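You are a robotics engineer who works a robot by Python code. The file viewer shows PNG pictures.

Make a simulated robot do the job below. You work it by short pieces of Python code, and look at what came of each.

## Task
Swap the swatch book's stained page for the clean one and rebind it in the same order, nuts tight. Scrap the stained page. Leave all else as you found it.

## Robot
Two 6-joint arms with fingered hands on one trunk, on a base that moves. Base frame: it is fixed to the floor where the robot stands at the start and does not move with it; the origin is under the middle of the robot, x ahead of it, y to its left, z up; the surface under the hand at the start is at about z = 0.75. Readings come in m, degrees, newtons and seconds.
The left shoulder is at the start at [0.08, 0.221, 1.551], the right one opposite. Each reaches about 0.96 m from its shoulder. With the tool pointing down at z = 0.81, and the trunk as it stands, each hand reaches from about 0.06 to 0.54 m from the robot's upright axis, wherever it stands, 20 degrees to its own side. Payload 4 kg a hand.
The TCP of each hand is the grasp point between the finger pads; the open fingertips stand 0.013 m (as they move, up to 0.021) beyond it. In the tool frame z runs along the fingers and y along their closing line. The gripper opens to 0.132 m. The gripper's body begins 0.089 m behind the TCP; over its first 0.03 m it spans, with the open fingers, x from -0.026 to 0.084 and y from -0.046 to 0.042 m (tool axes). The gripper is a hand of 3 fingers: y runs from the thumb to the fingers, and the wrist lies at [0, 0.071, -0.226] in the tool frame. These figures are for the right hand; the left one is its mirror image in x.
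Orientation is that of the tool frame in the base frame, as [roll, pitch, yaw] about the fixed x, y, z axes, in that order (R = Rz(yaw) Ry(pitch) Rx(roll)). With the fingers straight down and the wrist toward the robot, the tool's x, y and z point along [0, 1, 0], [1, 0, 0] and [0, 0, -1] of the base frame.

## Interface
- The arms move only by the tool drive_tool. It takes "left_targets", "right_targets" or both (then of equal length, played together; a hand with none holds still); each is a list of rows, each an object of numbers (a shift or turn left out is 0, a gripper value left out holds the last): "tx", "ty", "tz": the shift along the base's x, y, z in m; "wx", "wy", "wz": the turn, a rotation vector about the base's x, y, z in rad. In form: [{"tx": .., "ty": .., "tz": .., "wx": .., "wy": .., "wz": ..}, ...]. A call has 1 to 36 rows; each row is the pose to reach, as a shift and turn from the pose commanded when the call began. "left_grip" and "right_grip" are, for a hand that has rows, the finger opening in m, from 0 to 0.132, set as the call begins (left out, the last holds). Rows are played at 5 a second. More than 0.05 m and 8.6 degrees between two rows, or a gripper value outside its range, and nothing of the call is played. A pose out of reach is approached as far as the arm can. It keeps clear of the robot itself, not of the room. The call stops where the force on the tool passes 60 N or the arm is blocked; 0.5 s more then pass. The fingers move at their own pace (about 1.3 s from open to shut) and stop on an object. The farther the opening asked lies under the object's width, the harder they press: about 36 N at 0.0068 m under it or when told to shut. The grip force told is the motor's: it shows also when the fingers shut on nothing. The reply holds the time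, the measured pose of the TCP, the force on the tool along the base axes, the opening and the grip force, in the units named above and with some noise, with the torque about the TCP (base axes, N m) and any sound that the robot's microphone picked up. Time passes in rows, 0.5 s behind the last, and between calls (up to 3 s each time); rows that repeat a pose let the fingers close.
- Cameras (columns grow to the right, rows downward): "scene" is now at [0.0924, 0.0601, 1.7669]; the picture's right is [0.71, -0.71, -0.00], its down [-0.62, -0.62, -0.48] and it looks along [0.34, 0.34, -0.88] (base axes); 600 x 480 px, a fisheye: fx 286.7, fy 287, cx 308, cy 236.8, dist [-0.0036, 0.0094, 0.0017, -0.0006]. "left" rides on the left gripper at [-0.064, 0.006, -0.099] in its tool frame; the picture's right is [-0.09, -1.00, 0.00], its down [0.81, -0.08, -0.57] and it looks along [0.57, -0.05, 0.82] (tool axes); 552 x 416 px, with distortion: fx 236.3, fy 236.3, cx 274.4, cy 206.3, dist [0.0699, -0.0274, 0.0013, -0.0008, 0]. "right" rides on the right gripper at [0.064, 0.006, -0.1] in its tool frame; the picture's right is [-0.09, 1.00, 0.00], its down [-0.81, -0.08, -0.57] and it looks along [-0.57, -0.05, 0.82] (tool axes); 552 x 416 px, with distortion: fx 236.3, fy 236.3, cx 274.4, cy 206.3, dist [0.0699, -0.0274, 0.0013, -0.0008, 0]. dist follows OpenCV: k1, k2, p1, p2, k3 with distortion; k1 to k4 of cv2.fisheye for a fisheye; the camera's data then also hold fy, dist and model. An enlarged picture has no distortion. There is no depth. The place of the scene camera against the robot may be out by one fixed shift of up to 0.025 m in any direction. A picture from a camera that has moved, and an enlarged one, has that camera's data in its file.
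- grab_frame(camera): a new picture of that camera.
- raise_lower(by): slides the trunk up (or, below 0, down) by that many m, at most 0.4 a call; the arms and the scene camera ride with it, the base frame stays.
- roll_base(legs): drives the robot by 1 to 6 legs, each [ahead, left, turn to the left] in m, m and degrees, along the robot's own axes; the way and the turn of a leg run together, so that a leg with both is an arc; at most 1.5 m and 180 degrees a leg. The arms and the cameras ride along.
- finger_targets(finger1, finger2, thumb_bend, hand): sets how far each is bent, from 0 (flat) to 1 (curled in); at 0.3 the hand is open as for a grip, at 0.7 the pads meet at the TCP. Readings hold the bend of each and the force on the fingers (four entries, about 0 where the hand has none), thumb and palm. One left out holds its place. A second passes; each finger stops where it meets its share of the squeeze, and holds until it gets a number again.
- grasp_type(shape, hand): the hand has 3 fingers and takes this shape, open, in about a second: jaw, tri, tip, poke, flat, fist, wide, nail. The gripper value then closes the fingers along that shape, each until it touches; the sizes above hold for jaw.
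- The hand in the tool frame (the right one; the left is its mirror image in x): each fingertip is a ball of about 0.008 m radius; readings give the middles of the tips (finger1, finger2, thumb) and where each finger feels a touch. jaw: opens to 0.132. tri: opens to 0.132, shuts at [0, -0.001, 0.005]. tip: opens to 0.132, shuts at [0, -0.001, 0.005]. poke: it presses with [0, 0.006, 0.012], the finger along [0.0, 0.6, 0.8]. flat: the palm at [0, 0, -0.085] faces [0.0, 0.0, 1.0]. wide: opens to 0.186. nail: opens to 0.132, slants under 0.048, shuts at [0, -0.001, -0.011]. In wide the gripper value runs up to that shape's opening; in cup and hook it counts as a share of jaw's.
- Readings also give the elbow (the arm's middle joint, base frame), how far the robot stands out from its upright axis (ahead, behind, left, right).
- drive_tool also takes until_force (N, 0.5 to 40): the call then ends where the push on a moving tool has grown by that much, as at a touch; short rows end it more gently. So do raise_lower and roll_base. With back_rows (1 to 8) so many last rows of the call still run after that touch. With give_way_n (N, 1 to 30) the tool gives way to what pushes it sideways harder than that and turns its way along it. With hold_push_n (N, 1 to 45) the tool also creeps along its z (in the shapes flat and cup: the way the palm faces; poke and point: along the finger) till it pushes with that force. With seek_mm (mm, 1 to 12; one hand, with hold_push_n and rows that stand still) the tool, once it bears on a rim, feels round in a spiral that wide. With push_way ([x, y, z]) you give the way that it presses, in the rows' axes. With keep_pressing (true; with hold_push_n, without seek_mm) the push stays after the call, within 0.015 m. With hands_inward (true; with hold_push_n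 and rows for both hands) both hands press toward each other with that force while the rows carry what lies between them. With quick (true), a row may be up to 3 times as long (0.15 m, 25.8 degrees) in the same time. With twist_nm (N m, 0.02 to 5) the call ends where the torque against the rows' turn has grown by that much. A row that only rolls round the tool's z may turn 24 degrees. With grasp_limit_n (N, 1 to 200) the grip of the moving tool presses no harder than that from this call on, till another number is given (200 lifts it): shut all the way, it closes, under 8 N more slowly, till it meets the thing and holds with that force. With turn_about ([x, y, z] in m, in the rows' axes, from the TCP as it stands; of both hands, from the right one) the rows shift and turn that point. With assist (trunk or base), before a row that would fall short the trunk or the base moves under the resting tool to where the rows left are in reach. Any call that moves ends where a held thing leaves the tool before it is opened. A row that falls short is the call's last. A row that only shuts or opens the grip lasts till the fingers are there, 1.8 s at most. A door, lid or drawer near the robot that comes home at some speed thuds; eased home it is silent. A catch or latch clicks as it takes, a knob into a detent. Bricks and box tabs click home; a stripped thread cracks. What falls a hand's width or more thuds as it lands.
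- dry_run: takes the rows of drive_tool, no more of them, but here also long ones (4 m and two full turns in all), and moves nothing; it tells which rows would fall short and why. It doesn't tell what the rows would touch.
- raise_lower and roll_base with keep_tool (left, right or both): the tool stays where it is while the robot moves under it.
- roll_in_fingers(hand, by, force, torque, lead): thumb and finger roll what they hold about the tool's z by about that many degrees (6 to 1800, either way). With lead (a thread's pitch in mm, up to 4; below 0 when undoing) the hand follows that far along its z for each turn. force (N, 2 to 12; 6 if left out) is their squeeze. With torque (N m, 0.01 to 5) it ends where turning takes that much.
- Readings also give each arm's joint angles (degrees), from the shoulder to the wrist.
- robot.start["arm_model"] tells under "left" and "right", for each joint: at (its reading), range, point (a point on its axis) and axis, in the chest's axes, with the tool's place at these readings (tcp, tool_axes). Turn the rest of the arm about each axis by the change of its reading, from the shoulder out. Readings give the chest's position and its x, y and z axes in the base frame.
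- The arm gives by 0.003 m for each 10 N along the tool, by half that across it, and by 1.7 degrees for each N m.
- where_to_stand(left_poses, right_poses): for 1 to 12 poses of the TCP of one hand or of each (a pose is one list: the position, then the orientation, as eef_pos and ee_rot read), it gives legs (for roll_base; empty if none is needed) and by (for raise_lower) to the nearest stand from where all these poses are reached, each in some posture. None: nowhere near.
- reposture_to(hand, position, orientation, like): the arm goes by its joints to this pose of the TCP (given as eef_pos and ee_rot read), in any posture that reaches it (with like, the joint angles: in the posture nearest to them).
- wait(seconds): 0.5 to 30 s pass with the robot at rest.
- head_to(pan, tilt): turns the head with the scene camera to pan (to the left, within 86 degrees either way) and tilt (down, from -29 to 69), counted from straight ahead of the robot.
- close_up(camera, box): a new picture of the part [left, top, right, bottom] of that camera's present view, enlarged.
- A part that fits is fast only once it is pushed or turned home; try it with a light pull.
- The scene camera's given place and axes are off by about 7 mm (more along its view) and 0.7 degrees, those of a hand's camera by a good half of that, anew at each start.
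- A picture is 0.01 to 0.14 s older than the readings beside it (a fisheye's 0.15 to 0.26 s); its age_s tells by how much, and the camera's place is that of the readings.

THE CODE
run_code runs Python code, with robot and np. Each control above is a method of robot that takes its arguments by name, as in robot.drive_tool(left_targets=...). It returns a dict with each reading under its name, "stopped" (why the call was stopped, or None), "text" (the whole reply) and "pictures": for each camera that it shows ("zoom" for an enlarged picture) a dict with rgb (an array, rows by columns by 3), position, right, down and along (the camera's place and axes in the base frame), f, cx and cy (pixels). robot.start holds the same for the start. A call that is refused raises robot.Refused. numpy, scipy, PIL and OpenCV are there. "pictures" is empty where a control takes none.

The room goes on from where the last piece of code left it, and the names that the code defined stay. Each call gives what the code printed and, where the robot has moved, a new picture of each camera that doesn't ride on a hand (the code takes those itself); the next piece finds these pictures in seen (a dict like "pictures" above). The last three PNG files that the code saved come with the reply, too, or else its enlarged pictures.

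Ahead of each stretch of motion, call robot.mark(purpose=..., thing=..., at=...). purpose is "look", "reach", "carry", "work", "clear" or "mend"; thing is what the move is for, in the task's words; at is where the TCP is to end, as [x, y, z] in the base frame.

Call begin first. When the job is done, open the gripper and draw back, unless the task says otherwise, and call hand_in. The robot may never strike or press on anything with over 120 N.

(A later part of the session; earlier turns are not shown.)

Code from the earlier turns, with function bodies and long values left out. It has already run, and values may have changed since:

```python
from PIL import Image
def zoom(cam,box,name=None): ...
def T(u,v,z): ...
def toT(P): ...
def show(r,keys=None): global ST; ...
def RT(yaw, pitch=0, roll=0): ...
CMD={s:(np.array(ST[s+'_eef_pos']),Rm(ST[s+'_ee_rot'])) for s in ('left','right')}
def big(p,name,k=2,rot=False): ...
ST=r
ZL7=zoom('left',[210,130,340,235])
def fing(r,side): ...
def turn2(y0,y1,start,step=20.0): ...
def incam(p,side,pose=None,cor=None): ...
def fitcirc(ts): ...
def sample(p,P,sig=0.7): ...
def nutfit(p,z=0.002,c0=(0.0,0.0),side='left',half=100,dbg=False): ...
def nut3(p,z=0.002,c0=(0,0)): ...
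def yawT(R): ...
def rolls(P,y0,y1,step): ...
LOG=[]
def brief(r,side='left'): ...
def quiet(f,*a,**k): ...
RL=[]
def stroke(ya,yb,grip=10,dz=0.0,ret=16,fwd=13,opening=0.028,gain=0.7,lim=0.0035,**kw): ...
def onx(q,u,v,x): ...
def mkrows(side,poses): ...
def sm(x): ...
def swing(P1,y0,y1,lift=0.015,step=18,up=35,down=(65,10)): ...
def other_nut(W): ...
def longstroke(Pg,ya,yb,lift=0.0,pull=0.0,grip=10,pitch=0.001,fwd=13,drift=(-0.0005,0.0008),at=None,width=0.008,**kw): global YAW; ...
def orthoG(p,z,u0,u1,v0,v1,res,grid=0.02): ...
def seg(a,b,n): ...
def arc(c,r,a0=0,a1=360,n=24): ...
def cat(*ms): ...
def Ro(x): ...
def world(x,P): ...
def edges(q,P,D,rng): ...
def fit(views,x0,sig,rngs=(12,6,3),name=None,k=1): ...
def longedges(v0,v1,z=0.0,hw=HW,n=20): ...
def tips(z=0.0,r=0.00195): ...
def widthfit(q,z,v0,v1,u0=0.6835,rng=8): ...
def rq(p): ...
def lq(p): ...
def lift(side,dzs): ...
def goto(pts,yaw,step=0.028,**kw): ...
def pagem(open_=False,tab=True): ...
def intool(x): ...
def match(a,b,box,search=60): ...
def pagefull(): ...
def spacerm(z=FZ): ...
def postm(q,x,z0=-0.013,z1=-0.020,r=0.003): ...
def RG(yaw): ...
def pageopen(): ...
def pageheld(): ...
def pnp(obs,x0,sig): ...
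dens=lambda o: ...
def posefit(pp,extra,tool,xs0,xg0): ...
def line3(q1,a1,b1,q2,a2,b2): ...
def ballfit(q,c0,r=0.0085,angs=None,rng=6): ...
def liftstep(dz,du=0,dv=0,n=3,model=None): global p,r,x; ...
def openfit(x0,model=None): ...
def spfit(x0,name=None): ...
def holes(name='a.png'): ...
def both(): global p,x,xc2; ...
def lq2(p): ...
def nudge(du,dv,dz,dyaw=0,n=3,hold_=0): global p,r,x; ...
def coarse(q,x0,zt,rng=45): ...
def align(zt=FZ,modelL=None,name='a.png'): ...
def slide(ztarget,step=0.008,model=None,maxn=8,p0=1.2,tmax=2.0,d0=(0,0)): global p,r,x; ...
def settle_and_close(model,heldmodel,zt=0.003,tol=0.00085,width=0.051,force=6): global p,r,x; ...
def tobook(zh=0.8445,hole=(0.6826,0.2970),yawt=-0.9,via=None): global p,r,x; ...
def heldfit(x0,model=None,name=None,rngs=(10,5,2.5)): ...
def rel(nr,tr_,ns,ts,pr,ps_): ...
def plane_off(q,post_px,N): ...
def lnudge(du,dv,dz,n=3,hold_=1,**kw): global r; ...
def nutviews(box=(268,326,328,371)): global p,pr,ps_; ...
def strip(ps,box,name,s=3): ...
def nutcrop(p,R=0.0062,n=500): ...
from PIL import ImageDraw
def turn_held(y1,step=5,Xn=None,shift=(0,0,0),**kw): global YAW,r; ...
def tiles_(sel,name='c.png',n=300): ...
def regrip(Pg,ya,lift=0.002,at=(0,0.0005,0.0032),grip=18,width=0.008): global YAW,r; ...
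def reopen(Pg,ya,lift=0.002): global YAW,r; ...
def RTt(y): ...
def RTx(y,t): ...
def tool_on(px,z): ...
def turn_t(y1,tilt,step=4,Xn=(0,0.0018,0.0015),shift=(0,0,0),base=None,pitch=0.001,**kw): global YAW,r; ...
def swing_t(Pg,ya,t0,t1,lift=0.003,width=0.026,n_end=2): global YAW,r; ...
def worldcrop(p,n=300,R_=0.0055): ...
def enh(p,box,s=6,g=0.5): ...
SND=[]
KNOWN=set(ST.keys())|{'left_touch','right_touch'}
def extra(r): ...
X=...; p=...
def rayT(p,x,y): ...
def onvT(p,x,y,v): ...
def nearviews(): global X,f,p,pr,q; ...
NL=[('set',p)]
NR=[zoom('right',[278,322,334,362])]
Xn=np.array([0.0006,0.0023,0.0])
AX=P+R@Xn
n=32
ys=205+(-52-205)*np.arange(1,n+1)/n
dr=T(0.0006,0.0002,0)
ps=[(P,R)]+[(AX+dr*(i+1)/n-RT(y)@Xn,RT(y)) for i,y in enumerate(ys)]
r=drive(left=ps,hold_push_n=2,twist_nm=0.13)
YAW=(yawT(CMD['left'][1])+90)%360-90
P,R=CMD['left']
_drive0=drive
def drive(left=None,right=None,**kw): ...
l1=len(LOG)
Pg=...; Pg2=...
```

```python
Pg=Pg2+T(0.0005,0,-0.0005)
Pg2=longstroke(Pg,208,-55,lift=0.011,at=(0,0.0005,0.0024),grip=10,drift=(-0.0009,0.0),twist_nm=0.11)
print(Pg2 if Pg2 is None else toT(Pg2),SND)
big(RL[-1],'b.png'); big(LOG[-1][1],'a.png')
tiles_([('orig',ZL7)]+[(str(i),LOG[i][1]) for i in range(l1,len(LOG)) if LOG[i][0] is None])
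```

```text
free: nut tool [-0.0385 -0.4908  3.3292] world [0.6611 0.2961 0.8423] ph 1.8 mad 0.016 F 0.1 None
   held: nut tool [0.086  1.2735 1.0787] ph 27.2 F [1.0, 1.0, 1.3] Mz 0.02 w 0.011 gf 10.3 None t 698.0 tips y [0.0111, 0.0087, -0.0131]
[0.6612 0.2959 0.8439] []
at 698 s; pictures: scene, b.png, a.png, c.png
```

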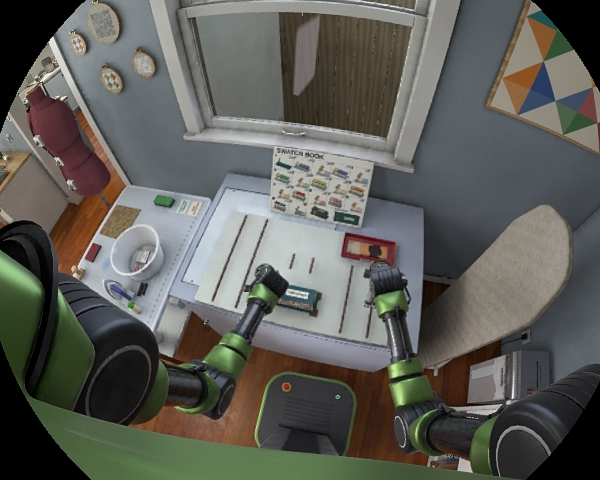

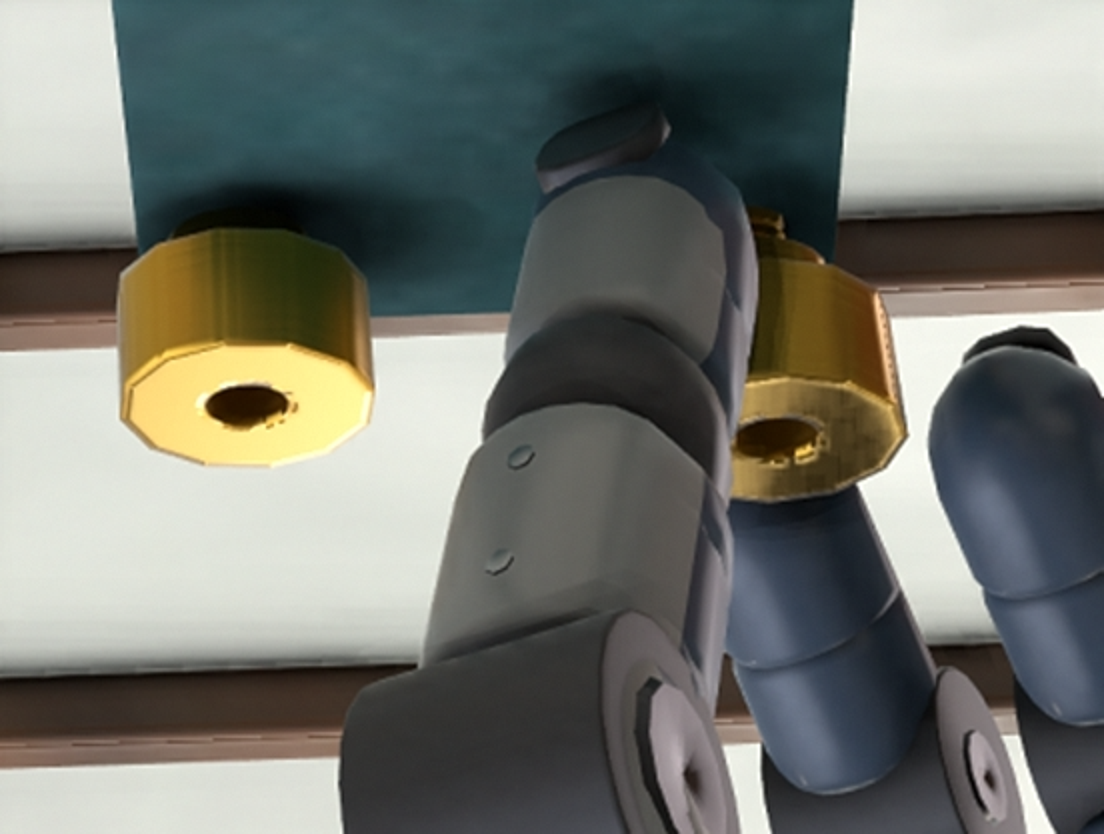

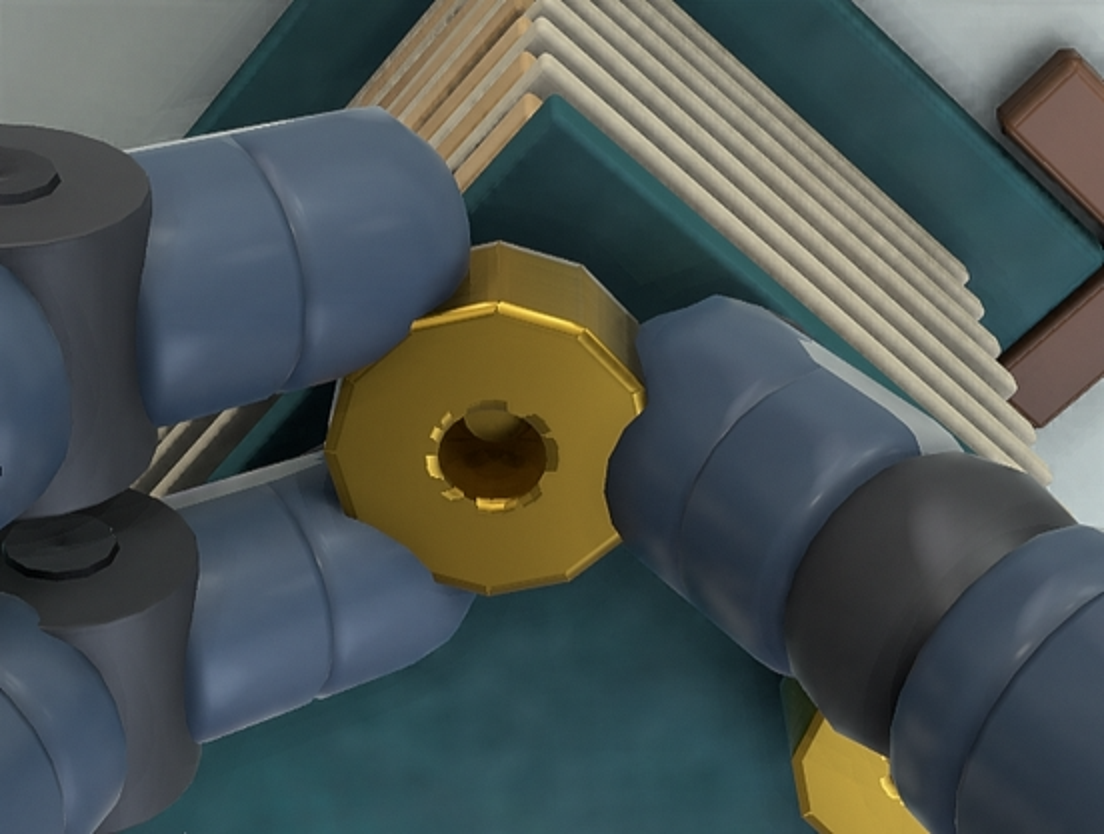

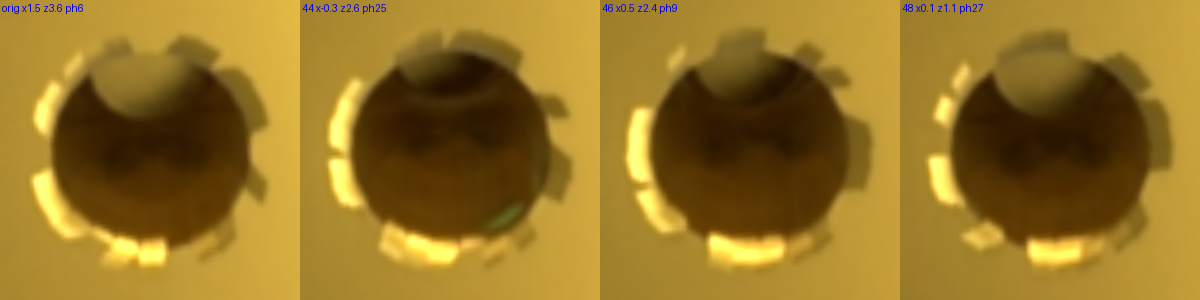

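```python
Pg=Pg2+T(0.0,0.0005,0.0)
robot.mark(purpose="work",thing="tighten near nut",at=[float(x) for x in Pg])
ok=regrip(Pg,208,lift=0.011,at=(0,0.0005,0.0030),grip=12,width=0.006); fing(r,'left')
if ok:
    p=turn_t(60,0,step=5,Xn=(0.0003,0.0015,0.002),shift=(0.0003,0.0,-0.0004),twist_nm=0.10); big(p,'a.png'); big(zoom('right',[278,322,334,362]),'b.png')
print(SND)
```

```text
free: nut tool [0.0823 0.384  1.514 ] world [0.661  0.2967 0.8424] ph 25.0 ph-yaw 27.0 mad 0.016 F 1.7 None
   held: nut tool [-0.0663  2.0736  1.6372] ph 27.2 F [3.0, -1.3, -0.3] Mz 0.0 w 0.0146 gf 11.9 None t 703.9
  tips [[-0.0114, 0.0133, 0.0031], [0.0121, 0.0128, 0.0037], [-0.0009, -0.0143, 0.0018]] ff [4.7, 3.6, 0.0, 0.0, 10.1, 0.0] touch [[-0.0078, 0.0078, 0.0035], [0.0064, 0.0082, 0.004], [0.001, -0.0082, 0.0028]] meanF [1.51, -1.17, 0.6] {}
yaw 60.0 nut tool [0.108  2.8175 1.5845] ph 29.5 ph-yaw 29.5 mad 0.03
t 710.5 stopped: None
L T [0.66   0.2989 0.8425] rot [-179.7, 0.3, 70.1] F [0.6, 1.8, 1.8] M [0.02, -0.04, 0.03] w 0.0128 gf 12.3 q [-4.7, 12.7, 0.0, 56.8, -16.9, -106.2, -25.1]
  tips [[-0.0114, 0.0133, 0.0031], [0.0126, 0.0124, 0.0052], [0.0002, -0.0136, 0.003]] ff [6.4, 5.8, 0.0, 0.0, 8.6, 0.0] touch [[-0.0081, 0.0092, 0.0034], [0.0067, 0.0083, 0.0051], [0.0002, -0.0069, 0.003]] meanF None {}
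[]
[]
at 710 s; pictures: scene, a.png, b.png
```

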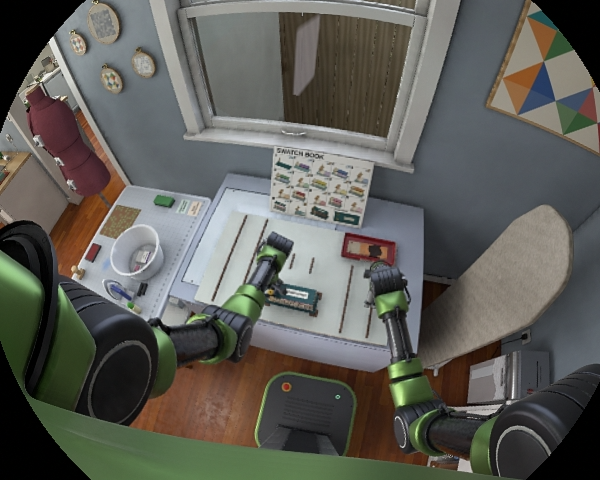

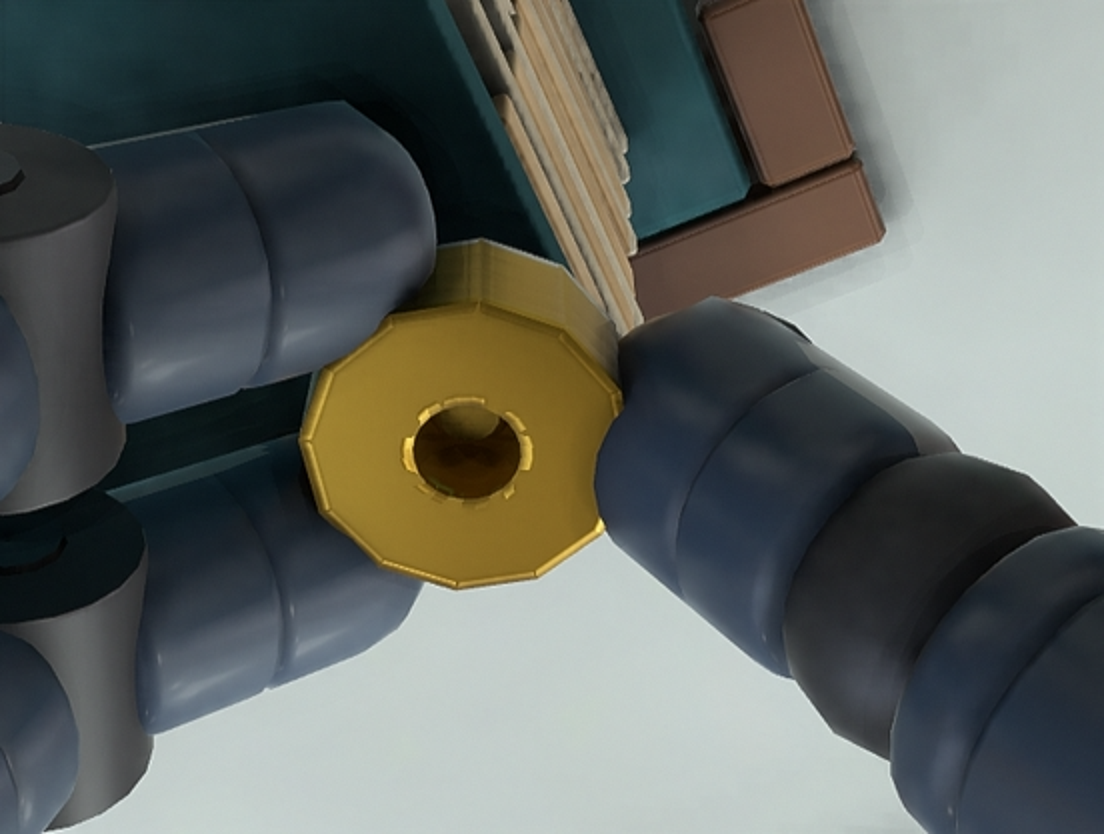

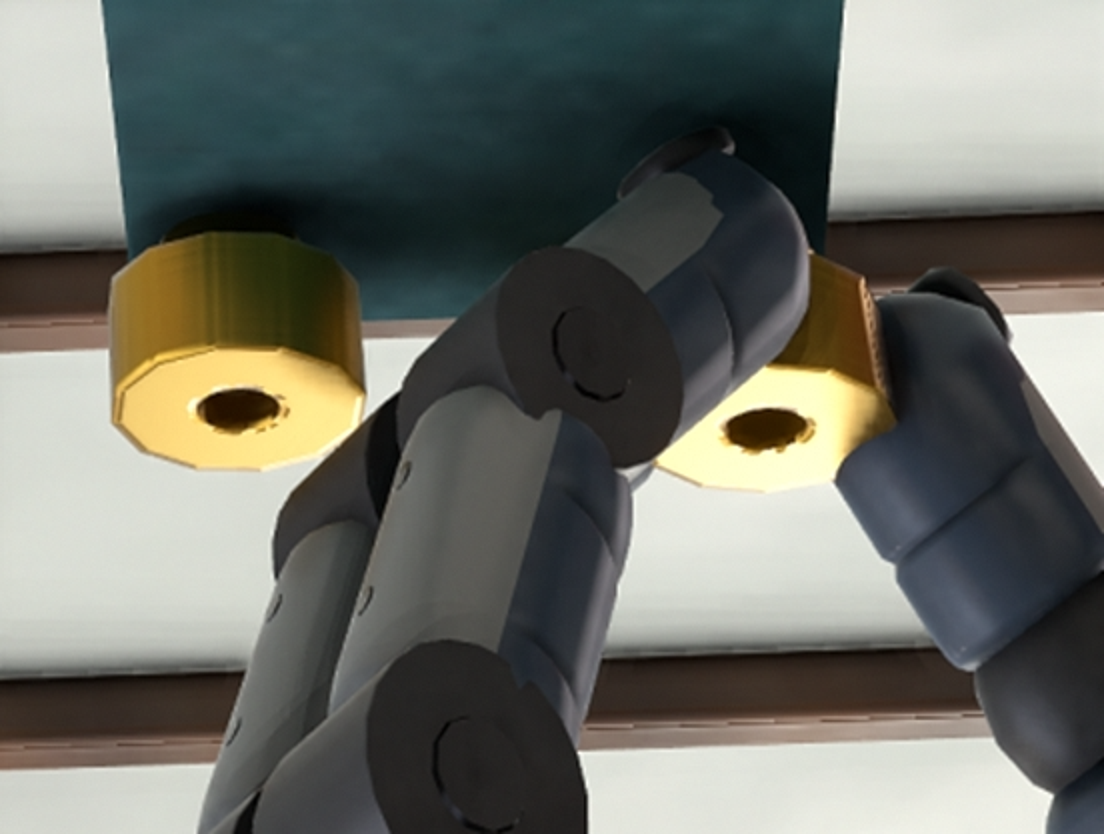

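```python
p=turn_t(-56,0,step=7,Xn=(0.0003,0.0022,0.002),shift=(0.0004,0.0003,0.0003),twist_nm=0.10); big(p,'a.png'); big(zoom('right',[278,322,334,362]),'b.png'); print(SND)
tiles_([('orig',ZL7)]+[(str(i),LOG[i][1]) for i in range(len(LOG)-5,len(LOG)) if LOG[i][0] is None])
```

```text
yaw -56.0 nut tool [-8.9665 -6.9616  1.5472] ph 8.9 ph-yaw 4.9 mad 0.95
t 714.5 stopped: None
L T [0.6631 0.3006 0.8429] rot [-180.0, 0.4, -46.0] F [0.9, 0.2, 0.4] M [0.03, -0.01, 0.03] w 0.0096 gf 8.4 q [-7.2, -6.6, 0.0, 79.7, -35.8, -46.6, -120.6]
  tips [[-0.0123, 0.0088, 0.0029], [0.0117, 0.0096, 0.0043], [0.0001, -0.0097, 0.003]] ff [3.5, 4.8, 0.0, 0.0, 5.8, 0.1] touch [[-0.0079, 0.009, 0.0038], [0.0089, 0.0077, 0.0032], [0.0014, -0.0065, 0.0024]] meanF None {}
[]
[]
at 714 s; pictures: scene, a.png, b.png, c.png
```

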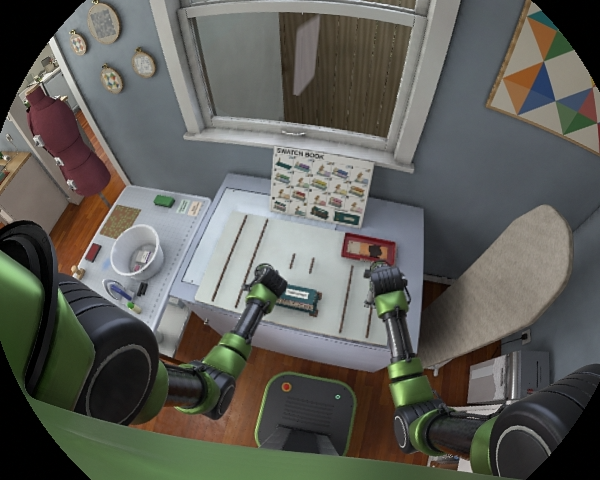

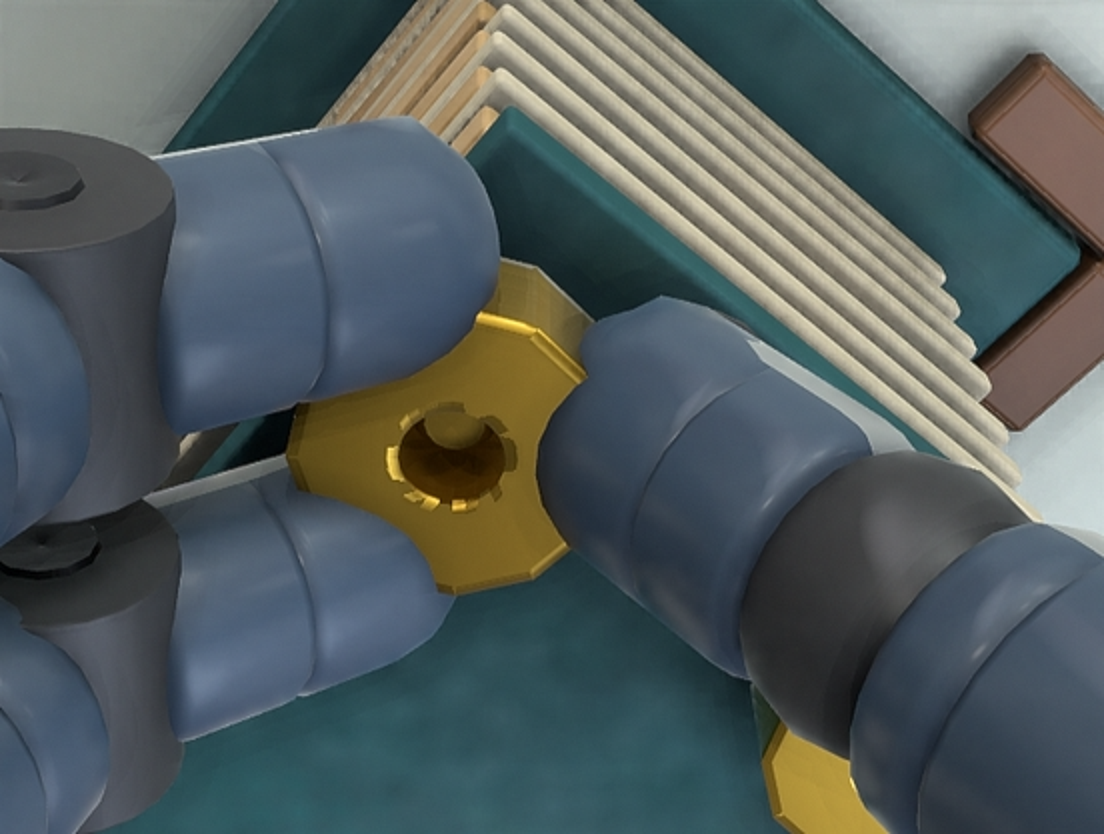

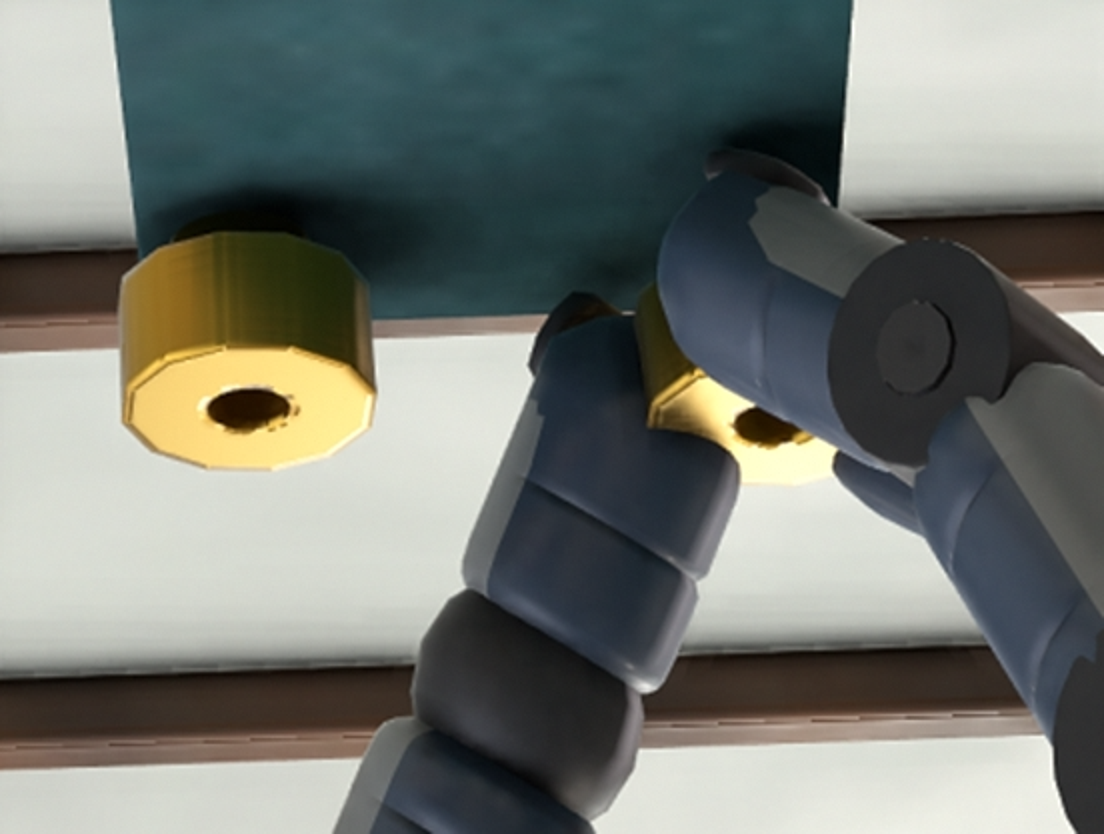

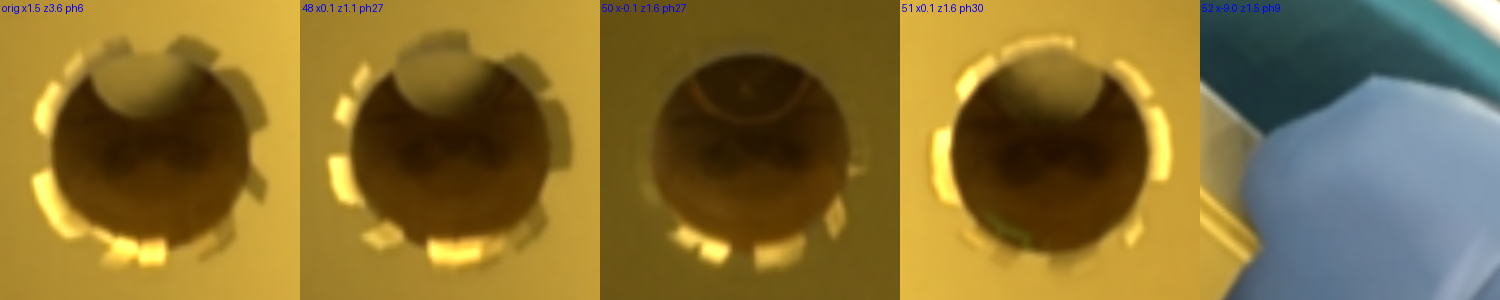

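```python
Pg=T(0.6614,0.2970,0.8432); l2=len(LOG)
robot.mark(purpose="work",thing="screw near nut down",at=[float(x) for x in Pg])
for k in range(2):
    Pg2=longstroke(Pg,208,-55,lift=0.011,at=(0,0.0005,0.0027),grip=10,drift=(-0.0009,-0.0002),twist_nm=0.11)
    print(Pg2 if Pg2 is None else toT(Pg2),SND)
    if Pg2 is None: break
    Pg=Pg2+[0,0,-0.0002]
big(RL[-1],'b.png'); big(LOG[-1][1],'a.png')
tiles_([('orig',ZL7)]+[(str(i),LOG[i][1]) for i in range(l2,len(LOG))])
```

```text
free: nut tool [-0.7035  0.1551  1.9787] world [0.6619 0.2975 0.8412] ph 23.9 mad 0.018 F 1.0 None
   held: nut tool [0.3823 2.5158 2.3412] ph 5.7 F [1.9, 1.4, -0.2] Mz -0.02 w 0.0076 gf 1.4 None t 725.3 tips y [0.0101, 0.0092, -0.0115]
[0.6619 0.297  0.8432] []
free: nut tool [-0.1704  2.1366  3.0019] world [0.6611 0.299  0.84  ] ph 2.8 mad 0.022 F 5.1 None
None []
at 730 s; pictures: scene, b.png, a.png, c.png
```

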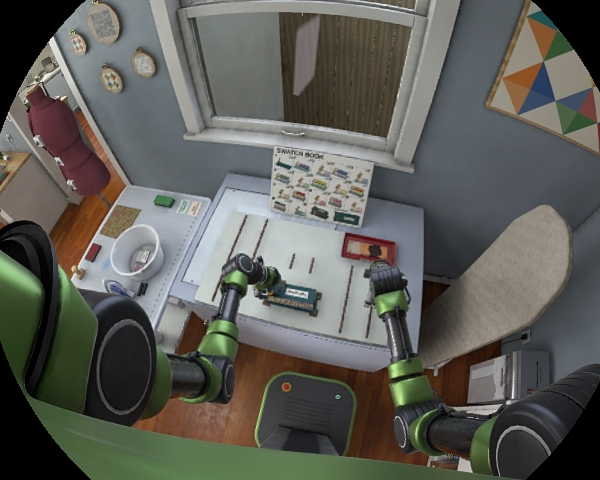

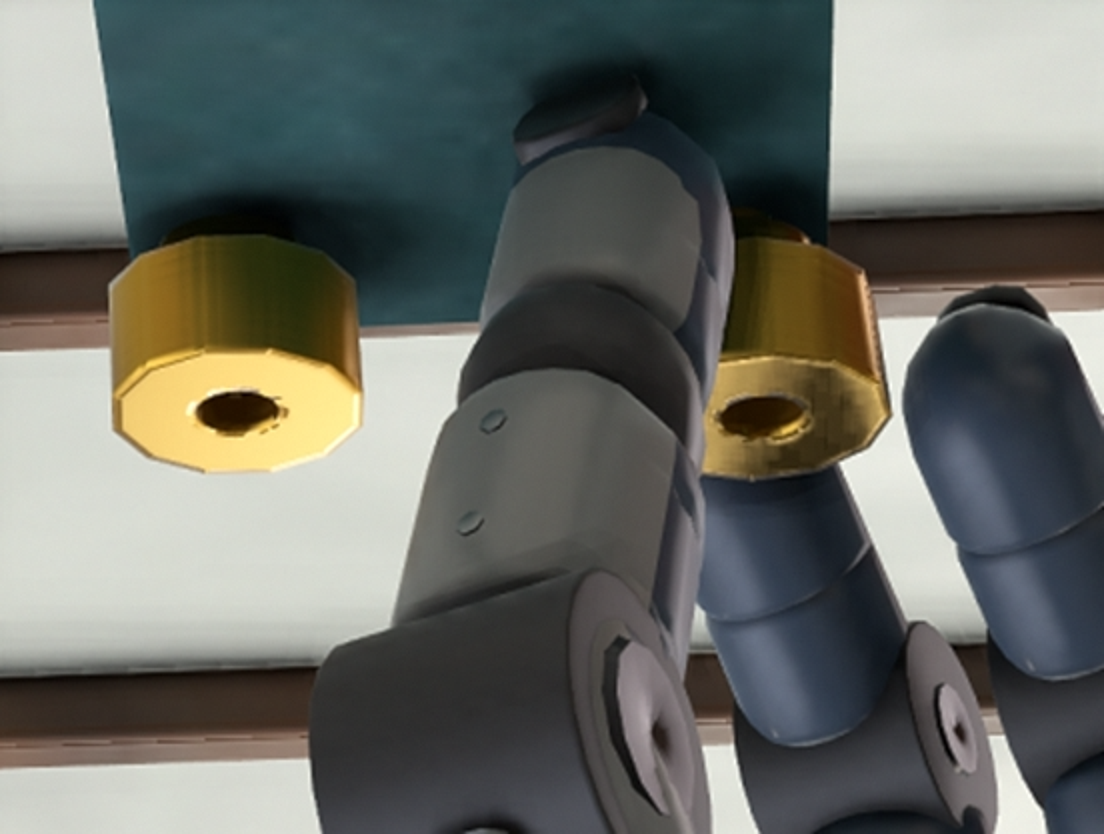

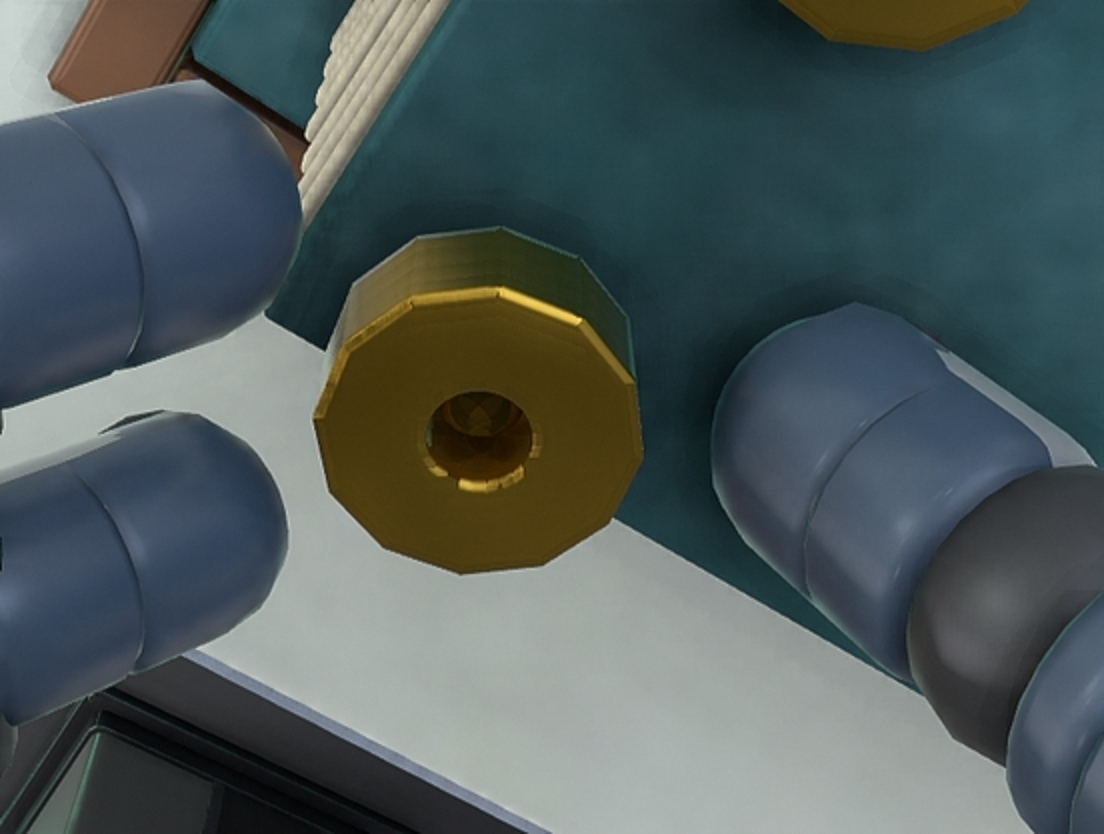

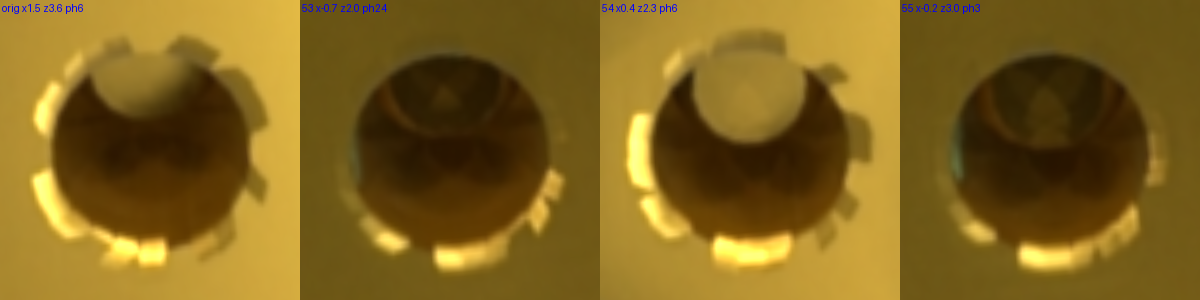

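```python
show(ST,['left']); fing(ST,'left'); print(toT(CMD['left'][0]))
big(zoom('right',[270,305,345,362]),'b.png')
```

```text
t 730.1 stopped: None
L T [0.662  0.2963 0.8414] rot [-179.5, 0.1, -141.7] F [-1.2, -1.1, 4.8] M [-0.13, -0.01, -0.04] w 0.027 gf 0.0 q [10.6, -2.6, 0.0, 75.4, 42.8, -65.7, 91.2]
  tips [[-0.0123, 0.0221, 0.0061], [0.0117, 0.0217, 0.0049], [0.0005, -0.0218, 0.0043]] ff [0.0, 0.0, 0.1, 0.0, 4.2, 0.0] touch [None, None, [0.0052, -0.0237, 0.0154]] meanF None {}
[0.6619 0.297  0.843 ]
at 730 s; pictures: b.png
```

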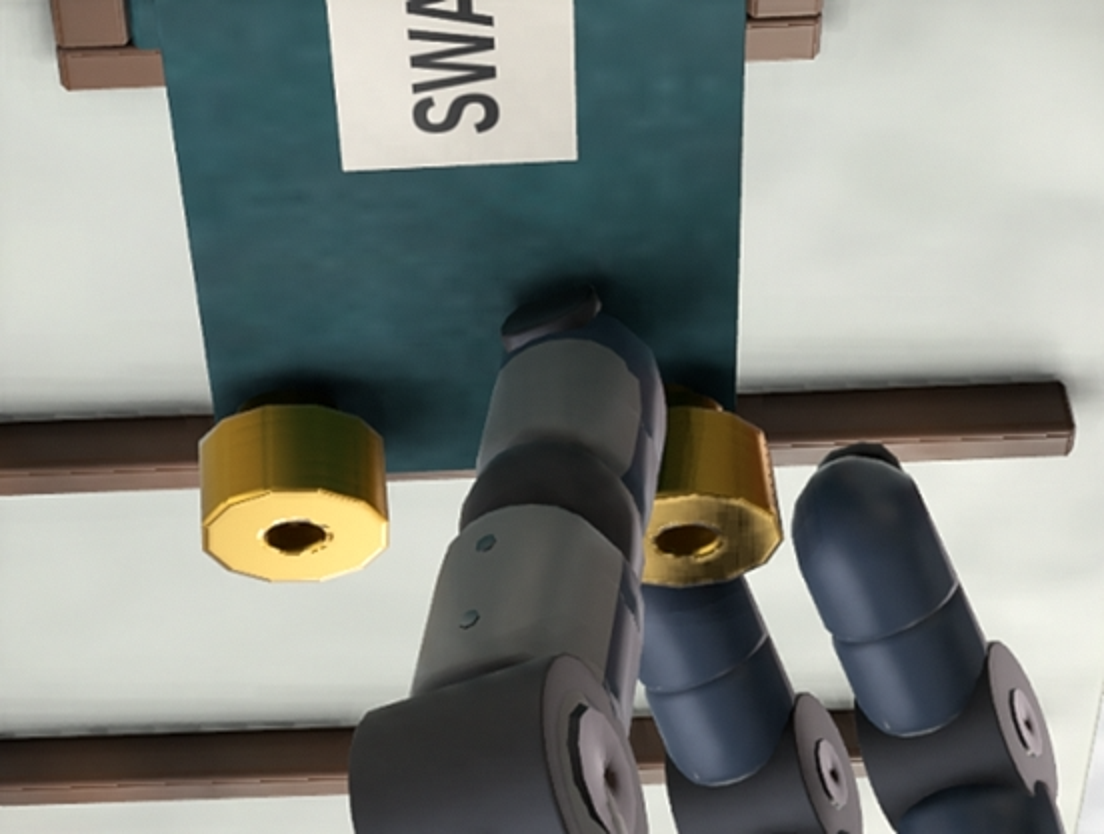

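```python
names=['L0','L1','L2','L3','L4','ZL1','ZL2','ZL3','ZL4','ZL5','ZL6','ZL7','ZL8','ZR1','ZR2','ZR3','ZR4','ZTL','ZTR','BOOKL','Za','Zf','Zp','Zt']
W,Hh=368,278; M=Image.new('RGB',(W*6,Hh*4))
for i,n_ in enumerate(names):
    im=Image.fromarray(globals()[n_]['rgb']); im.thumbnail((W,Hh)); ImageDraw.Draw(im).text((3,3),n_,fill=(255,0,0)); M.paste(im,(W*(i%6),Hh*(i//6)))
M.save('a.png')
i613=[i for i,l in enumerate(LOG) if l[0] is not None and abs(l[0][2]-0.8389)<6e-5 and abs(l[0][0]-0.7032)<1e-4][0]
ims=[LOG[9][1],LOG[i613][1],ZL7,LOG[48][1]]
M=Image.new('RGB',(1656,1252))
for i,p_ in enumerate(ims): M.paste(Image.fromarray(p_['rgb']).resize((828,626),Image.BICUBIC),(828*(i%2),626*(i//2)))
M.save('b.png')
```

```text
at 730 s; pictures: b.png
```

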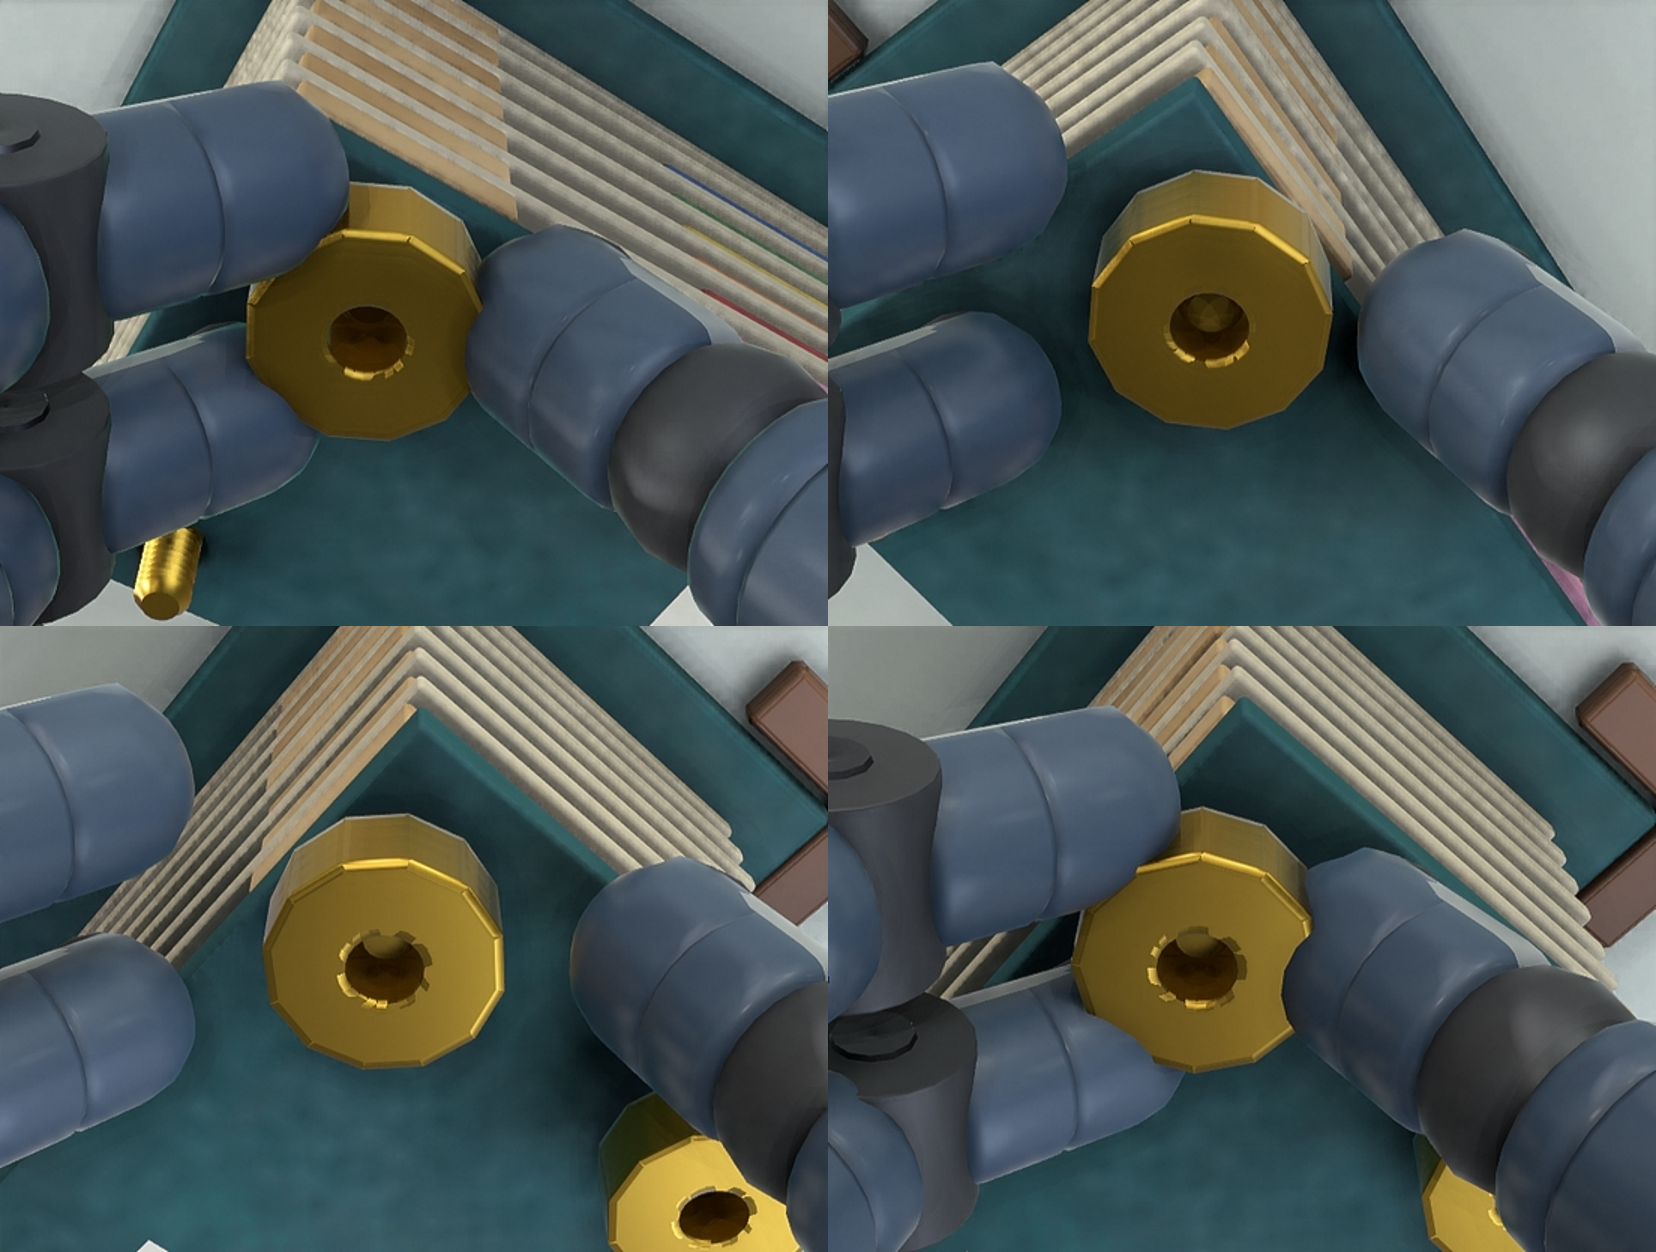

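```python
import os; print(os.getcwd())
pz_=zoom('scene',[262,140,384,232]); big(pz_,'b.png')
pz1=zoom('scene',[268,185,325,230]); big(pz1,'c.png')
pz2=zoom('scene',[315,185,372,230]); big(pz2,'d.png')
```

```text
/workdir/runs/start0
at 730 s; pictures: b.png, c.png, d.png
```

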